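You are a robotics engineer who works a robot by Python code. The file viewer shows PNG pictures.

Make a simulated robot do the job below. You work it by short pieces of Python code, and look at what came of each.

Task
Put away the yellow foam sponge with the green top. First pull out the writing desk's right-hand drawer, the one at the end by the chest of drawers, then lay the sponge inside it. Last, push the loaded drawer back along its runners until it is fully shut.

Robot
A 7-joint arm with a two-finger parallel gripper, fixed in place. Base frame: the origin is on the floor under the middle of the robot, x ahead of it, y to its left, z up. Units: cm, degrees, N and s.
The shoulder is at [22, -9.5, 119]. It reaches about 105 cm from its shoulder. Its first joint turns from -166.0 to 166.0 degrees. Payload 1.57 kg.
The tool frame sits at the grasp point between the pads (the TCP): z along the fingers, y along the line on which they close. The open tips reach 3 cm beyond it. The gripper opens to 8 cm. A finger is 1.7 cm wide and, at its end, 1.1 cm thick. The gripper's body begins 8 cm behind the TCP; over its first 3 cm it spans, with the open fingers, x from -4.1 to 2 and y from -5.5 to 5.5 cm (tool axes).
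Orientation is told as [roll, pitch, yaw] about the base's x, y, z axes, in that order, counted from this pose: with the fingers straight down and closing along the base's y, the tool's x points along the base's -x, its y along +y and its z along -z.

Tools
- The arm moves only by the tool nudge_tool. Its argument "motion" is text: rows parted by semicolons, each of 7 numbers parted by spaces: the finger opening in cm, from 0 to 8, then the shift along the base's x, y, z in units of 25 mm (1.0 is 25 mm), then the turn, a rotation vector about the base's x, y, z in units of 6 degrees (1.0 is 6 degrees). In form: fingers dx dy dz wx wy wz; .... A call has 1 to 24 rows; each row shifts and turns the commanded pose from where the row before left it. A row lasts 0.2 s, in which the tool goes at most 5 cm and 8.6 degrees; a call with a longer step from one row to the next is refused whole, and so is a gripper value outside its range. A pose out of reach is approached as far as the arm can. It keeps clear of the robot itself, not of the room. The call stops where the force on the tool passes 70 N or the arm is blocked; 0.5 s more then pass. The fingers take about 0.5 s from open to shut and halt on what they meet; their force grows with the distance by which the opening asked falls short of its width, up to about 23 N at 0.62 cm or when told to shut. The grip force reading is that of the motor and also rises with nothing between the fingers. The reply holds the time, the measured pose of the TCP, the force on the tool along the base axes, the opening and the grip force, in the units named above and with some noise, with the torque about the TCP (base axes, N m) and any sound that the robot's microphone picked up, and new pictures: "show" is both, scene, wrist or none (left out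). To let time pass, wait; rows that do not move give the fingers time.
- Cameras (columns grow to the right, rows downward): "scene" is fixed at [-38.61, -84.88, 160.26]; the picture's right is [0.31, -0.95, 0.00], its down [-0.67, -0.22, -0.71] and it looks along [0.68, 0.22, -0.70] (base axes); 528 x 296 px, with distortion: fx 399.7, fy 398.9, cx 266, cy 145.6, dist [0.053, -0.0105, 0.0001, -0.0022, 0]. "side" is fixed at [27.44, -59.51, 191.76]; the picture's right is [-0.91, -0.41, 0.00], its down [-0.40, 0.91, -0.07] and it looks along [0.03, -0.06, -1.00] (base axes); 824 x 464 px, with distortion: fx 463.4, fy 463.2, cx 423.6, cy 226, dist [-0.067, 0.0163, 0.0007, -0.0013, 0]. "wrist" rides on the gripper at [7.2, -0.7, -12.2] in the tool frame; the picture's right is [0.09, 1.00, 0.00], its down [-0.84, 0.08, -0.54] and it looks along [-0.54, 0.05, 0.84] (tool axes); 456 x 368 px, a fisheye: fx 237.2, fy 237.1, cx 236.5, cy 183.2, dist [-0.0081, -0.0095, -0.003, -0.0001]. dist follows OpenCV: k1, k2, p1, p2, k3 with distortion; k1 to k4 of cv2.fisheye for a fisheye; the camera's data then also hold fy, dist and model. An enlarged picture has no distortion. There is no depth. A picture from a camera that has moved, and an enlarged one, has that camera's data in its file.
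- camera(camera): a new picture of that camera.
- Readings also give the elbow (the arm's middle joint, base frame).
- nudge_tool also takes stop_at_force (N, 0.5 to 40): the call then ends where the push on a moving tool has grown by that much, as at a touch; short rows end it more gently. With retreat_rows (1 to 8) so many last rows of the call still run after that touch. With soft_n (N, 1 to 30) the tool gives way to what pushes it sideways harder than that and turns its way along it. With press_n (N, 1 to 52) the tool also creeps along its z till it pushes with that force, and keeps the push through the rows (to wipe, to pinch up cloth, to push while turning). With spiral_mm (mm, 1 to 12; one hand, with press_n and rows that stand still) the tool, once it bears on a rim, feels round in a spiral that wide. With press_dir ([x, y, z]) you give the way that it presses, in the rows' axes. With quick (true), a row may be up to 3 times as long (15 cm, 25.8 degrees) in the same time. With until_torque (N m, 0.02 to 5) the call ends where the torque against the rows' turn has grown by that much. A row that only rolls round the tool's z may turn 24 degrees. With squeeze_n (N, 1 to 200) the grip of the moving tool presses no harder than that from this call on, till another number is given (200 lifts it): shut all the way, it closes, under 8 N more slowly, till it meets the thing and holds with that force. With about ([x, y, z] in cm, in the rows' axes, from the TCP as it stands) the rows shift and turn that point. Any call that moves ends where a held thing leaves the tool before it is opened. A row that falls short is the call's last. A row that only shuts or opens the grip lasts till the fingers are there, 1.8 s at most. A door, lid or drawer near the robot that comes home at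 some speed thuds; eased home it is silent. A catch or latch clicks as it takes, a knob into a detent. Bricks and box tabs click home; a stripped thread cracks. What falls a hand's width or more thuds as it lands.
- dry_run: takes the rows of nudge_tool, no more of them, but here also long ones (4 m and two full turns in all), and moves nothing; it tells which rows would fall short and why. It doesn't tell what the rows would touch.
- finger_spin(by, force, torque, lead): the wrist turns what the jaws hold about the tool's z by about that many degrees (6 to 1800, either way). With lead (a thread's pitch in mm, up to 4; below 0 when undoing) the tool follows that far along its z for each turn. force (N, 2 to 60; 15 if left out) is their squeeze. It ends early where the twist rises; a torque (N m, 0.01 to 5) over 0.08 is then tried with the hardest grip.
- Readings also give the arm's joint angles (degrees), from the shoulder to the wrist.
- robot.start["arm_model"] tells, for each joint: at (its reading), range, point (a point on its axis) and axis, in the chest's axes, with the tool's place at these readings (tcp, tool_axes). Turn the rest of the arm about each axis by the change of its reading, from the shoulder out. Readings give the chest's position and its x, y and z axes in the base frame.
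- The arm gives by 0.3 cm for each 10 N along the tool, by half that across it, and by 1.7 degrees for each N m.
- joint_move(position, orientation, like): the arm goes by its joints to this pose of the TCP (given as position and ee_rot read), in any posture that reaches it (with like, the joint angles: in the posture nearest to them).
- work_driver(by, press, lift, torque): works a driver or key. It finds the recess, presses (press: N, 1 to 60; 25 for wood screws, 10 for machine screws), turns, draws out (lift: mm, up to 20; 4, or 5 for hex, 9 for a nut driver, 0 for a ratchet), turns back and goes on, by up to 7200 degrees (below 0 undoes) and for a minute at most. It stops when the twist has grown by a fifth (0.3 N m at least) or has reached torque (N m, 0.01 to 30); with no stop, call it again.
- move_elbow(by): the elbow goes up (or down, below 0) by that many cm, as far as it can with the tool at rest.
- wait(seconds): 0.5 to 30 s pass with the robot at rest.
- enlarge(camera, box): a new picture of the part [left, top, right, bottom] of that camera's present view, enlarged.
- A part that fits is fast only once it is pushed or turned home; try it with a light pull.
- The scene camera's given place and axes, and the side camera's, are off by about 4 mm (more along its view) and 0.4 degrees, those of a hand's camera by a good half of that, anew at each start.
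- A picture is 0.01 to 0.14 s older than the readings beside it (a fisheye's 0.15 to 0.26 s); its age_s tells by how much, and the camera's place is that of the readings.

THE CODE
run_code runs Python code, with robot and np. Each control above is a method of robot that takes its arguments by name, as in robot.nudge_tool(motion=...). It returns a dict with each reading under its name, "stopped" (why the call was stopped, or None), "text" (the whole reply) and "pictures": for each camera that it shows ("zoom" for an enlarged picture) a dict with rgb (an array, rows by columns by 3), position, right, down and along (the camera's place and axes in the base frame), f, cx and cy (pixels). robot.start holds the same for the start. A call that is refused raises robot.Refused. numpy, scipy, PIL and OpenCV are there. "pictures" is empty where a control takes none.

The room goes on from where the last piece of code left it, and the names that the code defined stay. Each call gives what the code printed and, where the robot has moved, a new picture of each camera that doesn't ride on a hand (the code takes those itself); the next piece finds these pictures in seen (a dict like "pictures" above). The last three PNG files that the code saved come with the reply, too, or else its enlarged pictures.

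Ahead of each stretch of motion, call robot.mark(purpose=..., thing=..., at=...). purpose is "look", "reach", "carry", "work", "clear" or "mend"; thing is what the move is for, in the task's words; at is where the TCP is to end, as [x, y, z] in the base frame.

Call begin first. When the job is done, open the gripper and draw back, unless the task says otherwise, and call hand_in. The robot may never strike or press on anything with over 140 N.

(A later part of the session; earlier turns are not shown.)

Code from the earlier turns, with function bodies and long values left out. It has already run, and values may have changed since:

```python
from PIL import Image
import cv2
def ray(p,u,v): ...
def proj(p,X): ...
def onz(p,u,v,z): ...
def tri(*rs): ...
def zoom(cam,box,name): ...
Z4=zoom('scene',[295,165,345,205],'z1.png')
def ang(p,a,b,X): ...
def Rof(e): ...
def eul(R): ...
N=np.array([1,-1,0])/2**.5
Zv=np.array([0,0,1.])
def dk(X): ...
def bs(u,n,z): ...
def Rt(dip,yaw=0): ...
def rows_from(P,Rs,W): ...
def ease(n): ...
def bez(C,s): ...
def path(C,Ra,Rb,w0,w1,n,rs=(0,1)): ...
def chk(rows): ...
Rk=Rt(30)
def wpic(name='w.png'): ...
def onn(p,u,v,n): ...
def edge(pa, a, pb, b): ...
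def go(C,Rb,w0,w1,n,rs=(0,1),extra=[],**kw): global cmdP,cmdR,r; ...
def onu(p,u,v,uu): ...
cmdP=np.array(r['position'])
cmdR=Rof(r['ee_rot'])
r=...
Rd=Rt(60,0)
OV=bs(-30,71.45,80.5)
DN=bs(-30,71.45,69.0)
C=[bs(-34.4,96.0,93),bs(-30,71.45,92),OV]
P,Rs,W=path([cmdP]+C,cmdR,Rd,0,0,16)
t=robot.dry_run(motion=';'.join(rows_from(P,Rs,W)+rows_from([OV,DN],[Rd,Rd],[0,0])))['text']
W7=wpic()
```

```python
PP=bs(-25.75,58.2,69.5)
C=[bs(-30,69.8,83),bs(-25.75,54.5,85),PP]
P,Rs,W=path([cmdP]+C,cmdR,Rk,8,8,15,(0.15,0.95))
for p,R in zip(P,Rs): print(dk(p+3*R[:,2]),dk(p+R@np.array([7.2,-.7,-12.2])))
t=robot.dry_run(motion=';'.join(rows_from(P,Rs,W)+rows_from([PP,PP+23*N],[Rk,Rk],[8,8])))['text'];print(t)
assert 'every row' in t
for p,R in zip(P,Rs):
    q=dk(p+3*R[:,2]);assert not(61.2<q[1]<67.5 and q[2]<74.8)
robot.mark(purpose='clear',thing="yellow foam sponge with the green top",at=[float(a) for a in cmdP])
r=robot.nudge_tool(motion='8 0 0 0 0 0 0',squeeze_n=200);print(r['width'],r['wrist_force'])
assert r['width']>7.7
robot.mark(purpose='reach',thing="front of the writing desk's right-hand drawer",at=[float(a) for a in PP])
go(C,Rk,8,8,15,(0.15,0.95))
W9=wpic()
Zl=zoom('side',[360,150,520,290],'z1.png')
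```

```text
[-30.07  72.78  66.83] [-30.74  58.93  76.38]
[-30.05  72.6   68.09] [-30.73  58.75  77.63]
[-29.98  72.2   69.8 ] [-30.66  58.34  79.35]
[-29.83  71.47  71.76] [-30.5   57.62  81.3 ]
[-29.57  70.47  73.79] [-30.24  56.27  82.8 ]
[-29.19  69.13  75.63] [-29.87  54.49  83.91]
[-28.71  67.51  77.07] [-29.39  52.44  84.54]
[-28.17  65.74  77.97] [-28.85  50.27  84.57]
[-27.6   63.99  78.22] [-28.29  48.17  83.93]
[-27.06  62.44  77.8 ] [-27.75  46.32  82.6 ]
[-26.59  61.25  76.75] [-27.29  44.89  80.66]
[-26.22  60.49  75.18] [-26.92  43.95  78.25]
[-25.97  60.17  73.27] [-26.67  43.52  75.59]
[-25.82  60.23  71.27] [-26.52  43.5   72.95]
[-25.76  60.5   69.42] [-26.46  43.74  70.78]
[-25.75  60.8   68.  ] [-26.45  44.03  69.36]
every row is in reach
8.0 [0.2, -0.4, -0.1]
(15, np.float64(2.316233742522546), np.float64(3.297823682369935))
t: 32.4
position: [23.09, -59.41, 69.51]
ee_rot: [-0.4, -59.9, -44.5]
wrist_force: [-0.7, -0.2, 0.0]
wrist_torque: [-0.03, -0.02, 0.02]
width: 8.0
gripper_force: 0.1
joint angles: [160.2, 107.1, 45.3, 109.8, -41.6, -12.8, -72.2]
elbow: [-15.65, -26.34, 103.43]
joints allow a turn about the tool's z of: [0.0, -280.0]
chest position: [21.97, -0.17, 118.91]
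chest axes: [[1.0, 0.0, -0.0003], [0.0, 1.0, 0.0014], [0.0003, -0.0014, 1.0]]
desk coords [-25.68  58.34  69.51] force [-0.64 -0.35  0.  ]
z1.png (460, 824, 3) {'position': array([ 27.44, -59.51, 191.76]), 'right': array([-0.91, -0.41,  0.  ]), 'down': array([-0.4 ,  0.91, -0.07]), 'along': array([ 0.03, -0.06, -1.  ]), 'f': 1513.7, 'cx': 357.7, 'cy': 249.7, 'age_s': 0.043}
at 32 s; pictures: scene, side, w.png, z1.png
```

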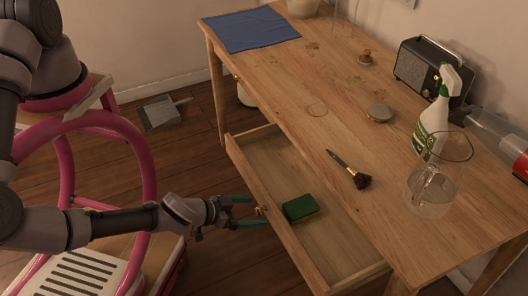

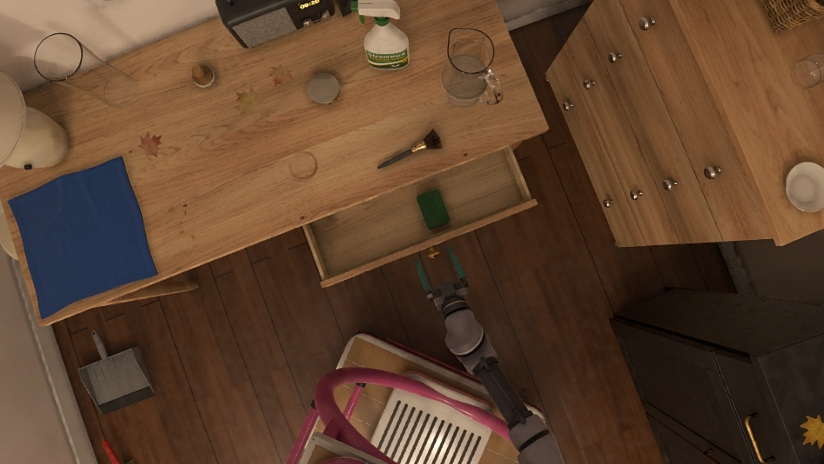

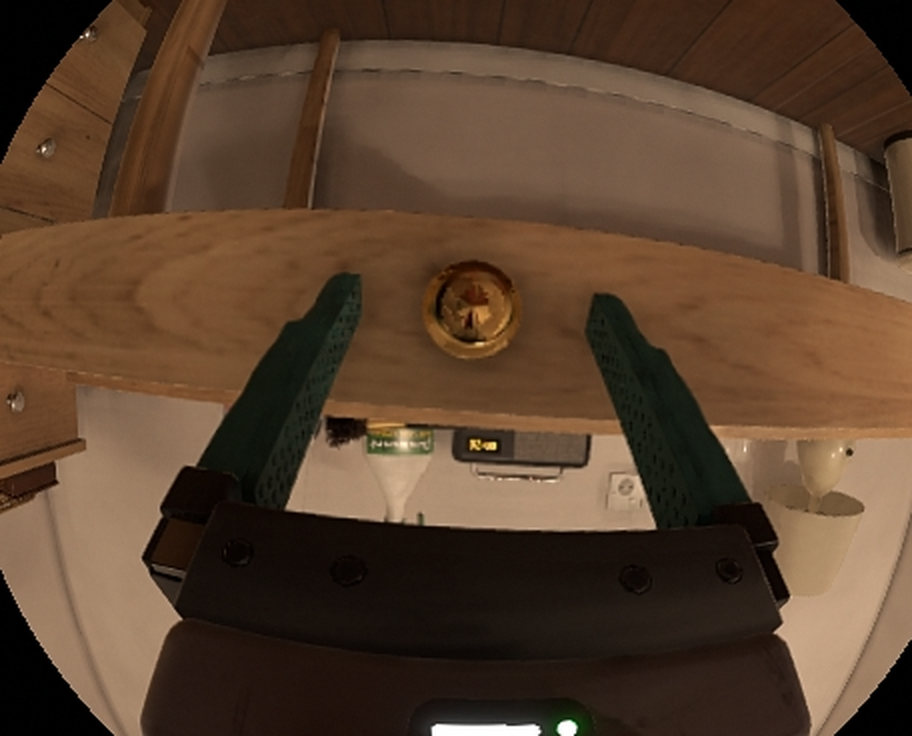

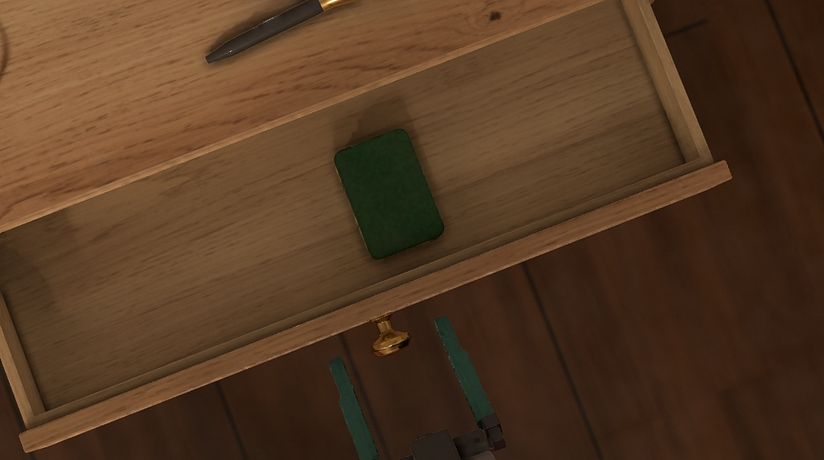

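```python
print([dk(onz(Zl,*q,68.4)) for q in [(440,317),(335,359)]],dk(onz(Zl,432,298,72.4)))
END=bs(-25.85,80.6,69.5)
robot.mark(purpose='work',thing="writing desk's right-hand drawer",at=[float(a) for a in END])
go([bs(-25.85,79.2,69.5)],Rk,8,8,20)
Wa=wpic()
```

```text
[array([-29.88,  61.53,  68.4 ]), array([-20.68,  61.42,  68.4 ])] [-29.6   63.15  72.4 ]
(20, np.float64(1.387889247202384), np.float64(0.0))
t: 36.9
position: [37.34, -73.98, 69.52]
ee_rot: [0.0, -59.6, -45.0]
wrist_force: [-8.9, 9.2, -0.7]
wrist_torque: [0.09, 0.1, -0.06]
width: 7.97
gripper_force: 0.1
joint angles: [131.0, 107.6, 54.1, 90.9, -25.4, -17.5, -68.6]
elbow: [-2.15, -42.18, 103.3]
joints allow a turn about the tool's z of: [300.0, -270.0]
chest position: [21.96, -0.19, 118.91]
chest axes: [[1.0, -0.0001, -0.0003], [0.0001, 1.0, 0.0015], [0.0003, -0.0015, 1.0]]
desk coords [-25.91  78.72  69.52] force [  0.21 -12.8   -0.7 ]
at 37 s; pictures: scene, side, w.png
```

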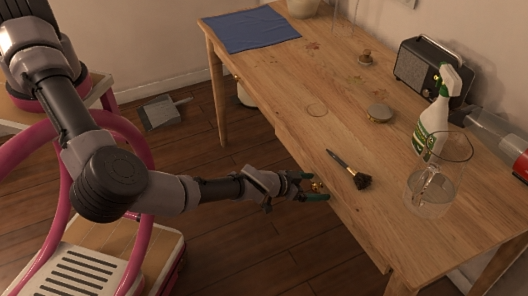

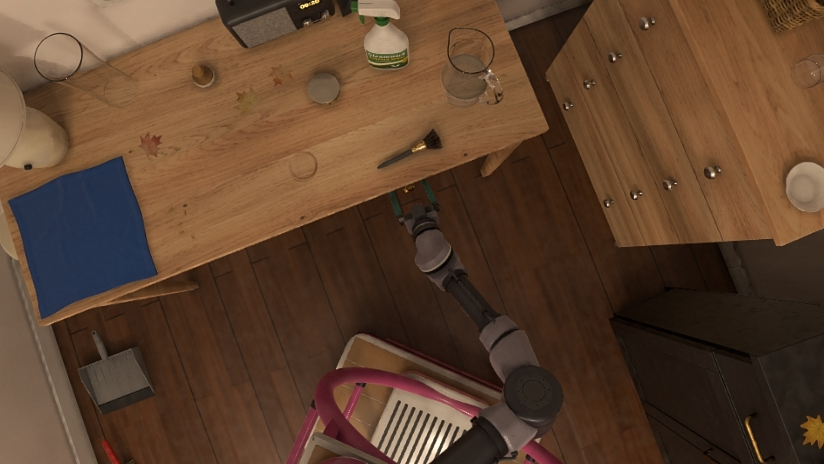

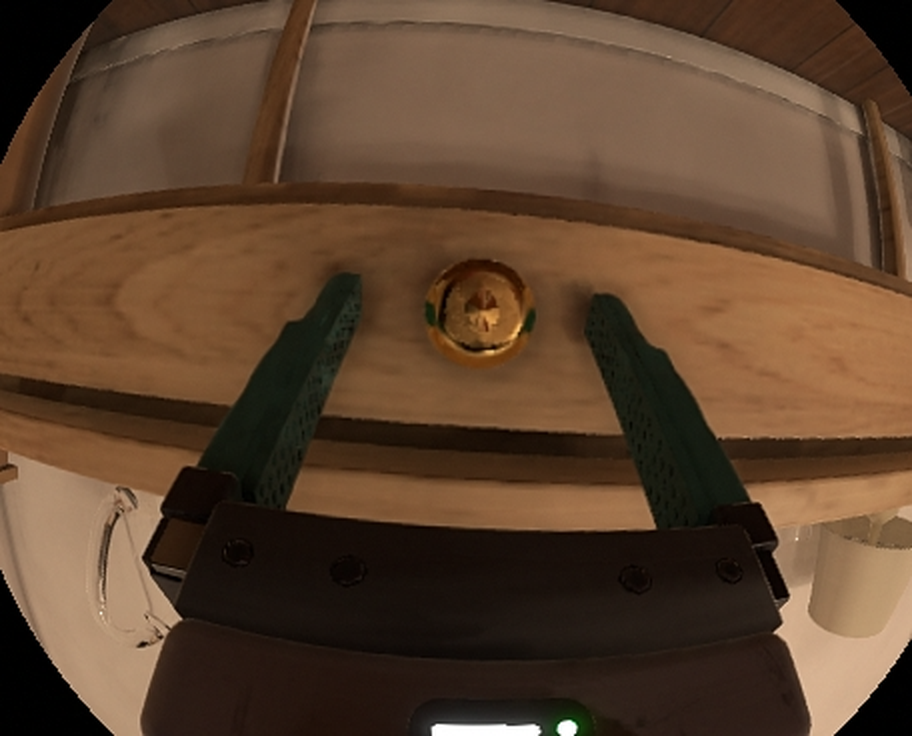

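```python
go([bs(-25.85,82.0,69.5)],Rk,8,8,14,stop_at_force=10)
Wb=wpic()
Zm=zoom('scene',[295,165,345,205],'z1.png')
Image.fromarray(np.vstack([Z4['rgb'],Zm['rgb']])).save('z1.png')
```

```text
(14, np.float64(0.2637508293825822), np.float64(0.0))
t: 39.6
position: [38.68, -75.29, 69.46]
ee_rot: [-0.3, -59.8, -44.9]
wrist_force: [-2.9, 3.1, 1.7]
wrist_torque: [0.02, -0.08, 0.2]
width: 7.98
gripper_force: 0.0
joint angles: [128.9, 107.8, 55.0, 88.8, -25.4, -17.2, -67.9]
elbow: [-0.65, -43.61, 103.4]
joints allow a turn about the tool's z of: [300.0, -270.0]
chest position: [21.98, -0.21, 118.9]
chest axes: [[1.0, 0.0001, -0.0004], [-0.0001, 1.0, 0.0016], [0.0004, -0.0016, 1.0]]
heard: click
stopped in row 11: the force on the tool changed by as much as was asked; the commanded pose now lies on the row's line, as far along as the tool got
desk coords [-25.89  80.59  69.46] force [ 0.14 -4.24  1.7 ]
z1.png (296, 528, 3) {'position': array([-38.61, -84.88, 160.26]), 'right': array([ 0.31, -0.95,  0.  ]), 'down': array([-0.67, -0.22, -0.71]), 'along': array([ 0.68,  0.22, -0.7 ]), 'f': 2956.4, 'cx': -135.4, 'cy': -143.6, 'age_s': 0.018}
at 40 s; pictures: scene, side, w.png, z1.png
```

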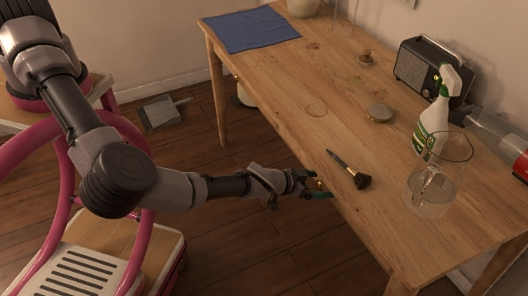

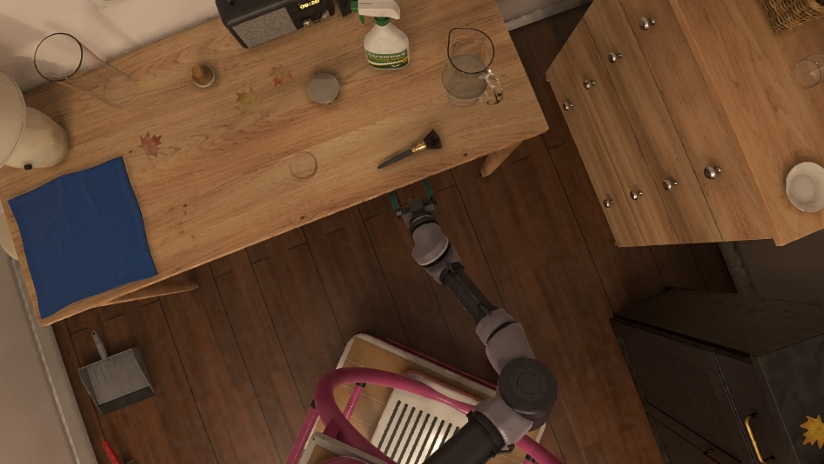

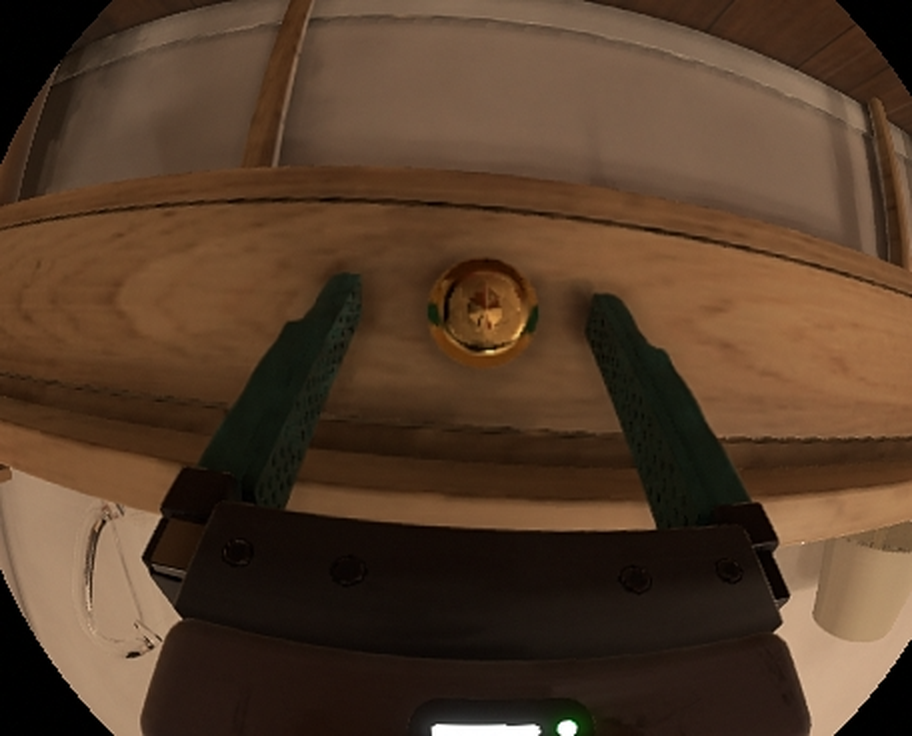

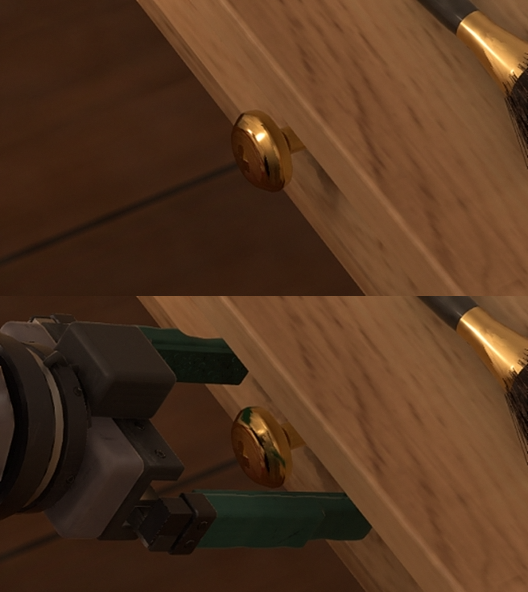

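```python
B=cmdP-13*N+8*Zv
robot.mark(purpose='clear',thing="writing desk's right-hand drawer",at=[float(a) for a in B])
go([cmdP-6*N+1.5*Zv,B],Rk,8,8,8)
Wc=wpic()
Zm=zoom('scene',[295,165,345,205],'z1.png')
Image.fromarray(np.vstack([Z4['rgb'],Zm['rgb']])).save('z1.png')
m=cv2.matchTemplate(Zm['rgb'],Z4['rgb'][105:197,226:296],cv2.TM_CCOEFF_NORMED);print('knob shift px',np.array(cv2.minMaxLoc(m)[3])-[226,105])
```

```text
(8, np.float64(2.583751741653985), np.float64(0.04807119719749031))
t: 41.6
position: [29.57, -66.08, 77.61]
ee_rot: [0.5, -60.1, -44.8]
wrist_force: [0.6, 0.6, 0.3]
wrist_torque: [0.03, 0.03, -0.01]
width: 7.99
gripper_force: 0.0
joint angles: [145.3, 96.1, 49.7, 112.1, -25.4, -21.1, -66.8]
elbow: [-11.62, -36.59, 111.74]
joints allow a turn about the tool's z of: [120.0, -290.0]
chest position: [21.97, -0.2, 118.9]
chest axes: [[1.0, 0.0001, -0.0004], [-0.0001, 1.0, 0.0016], [0.0004, -0.0016, 1.0]]
desk coords [-25.82  67.63  77.61] force [ 0.85 -0.    0.3 ]
z1.png (296, 528, 3) {'position': array([-38.61, -84.88, 160.26]), 'right': array([ 0.31, -0.95,  0.  ]), 'down': array([-0.67, -0.22, -0.71]), 'along': array([ 0.68,  0.22, -0.7 ]), 'f': 2956.4, 'cx': -135.4, 'cy': -143.6, 'age_s': 0.045}
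knob shift px [0 0]
at 42 s; pictures: scene, side, w.png, z1.png
```

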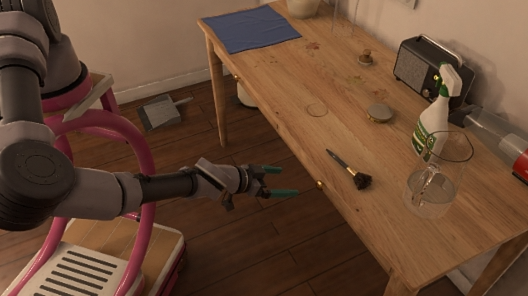

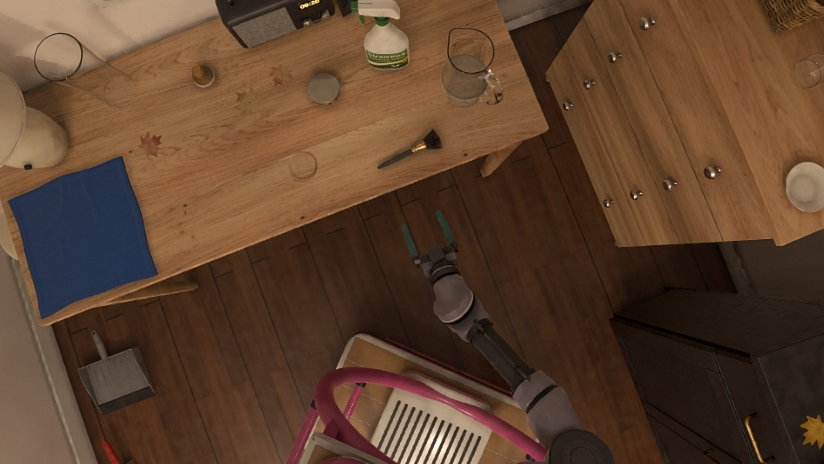

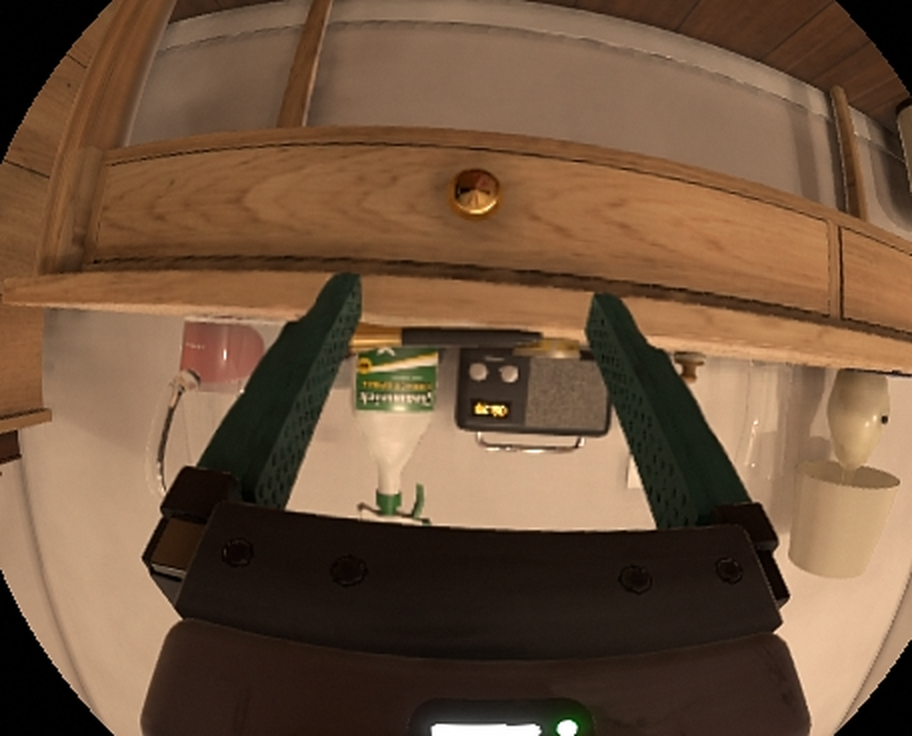

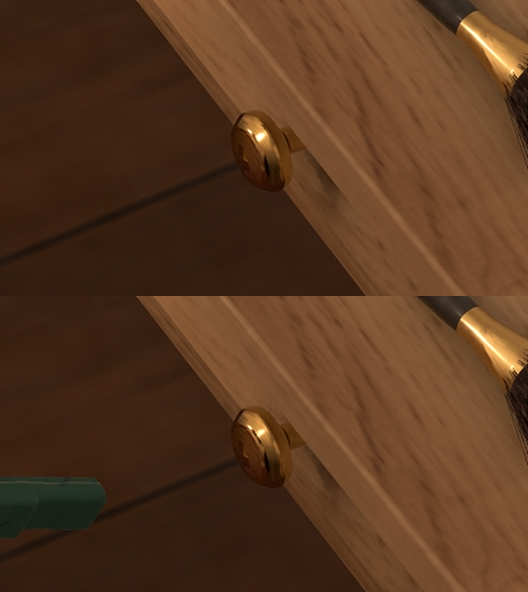

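Request:
hand_in()

```text
Handed in.
```

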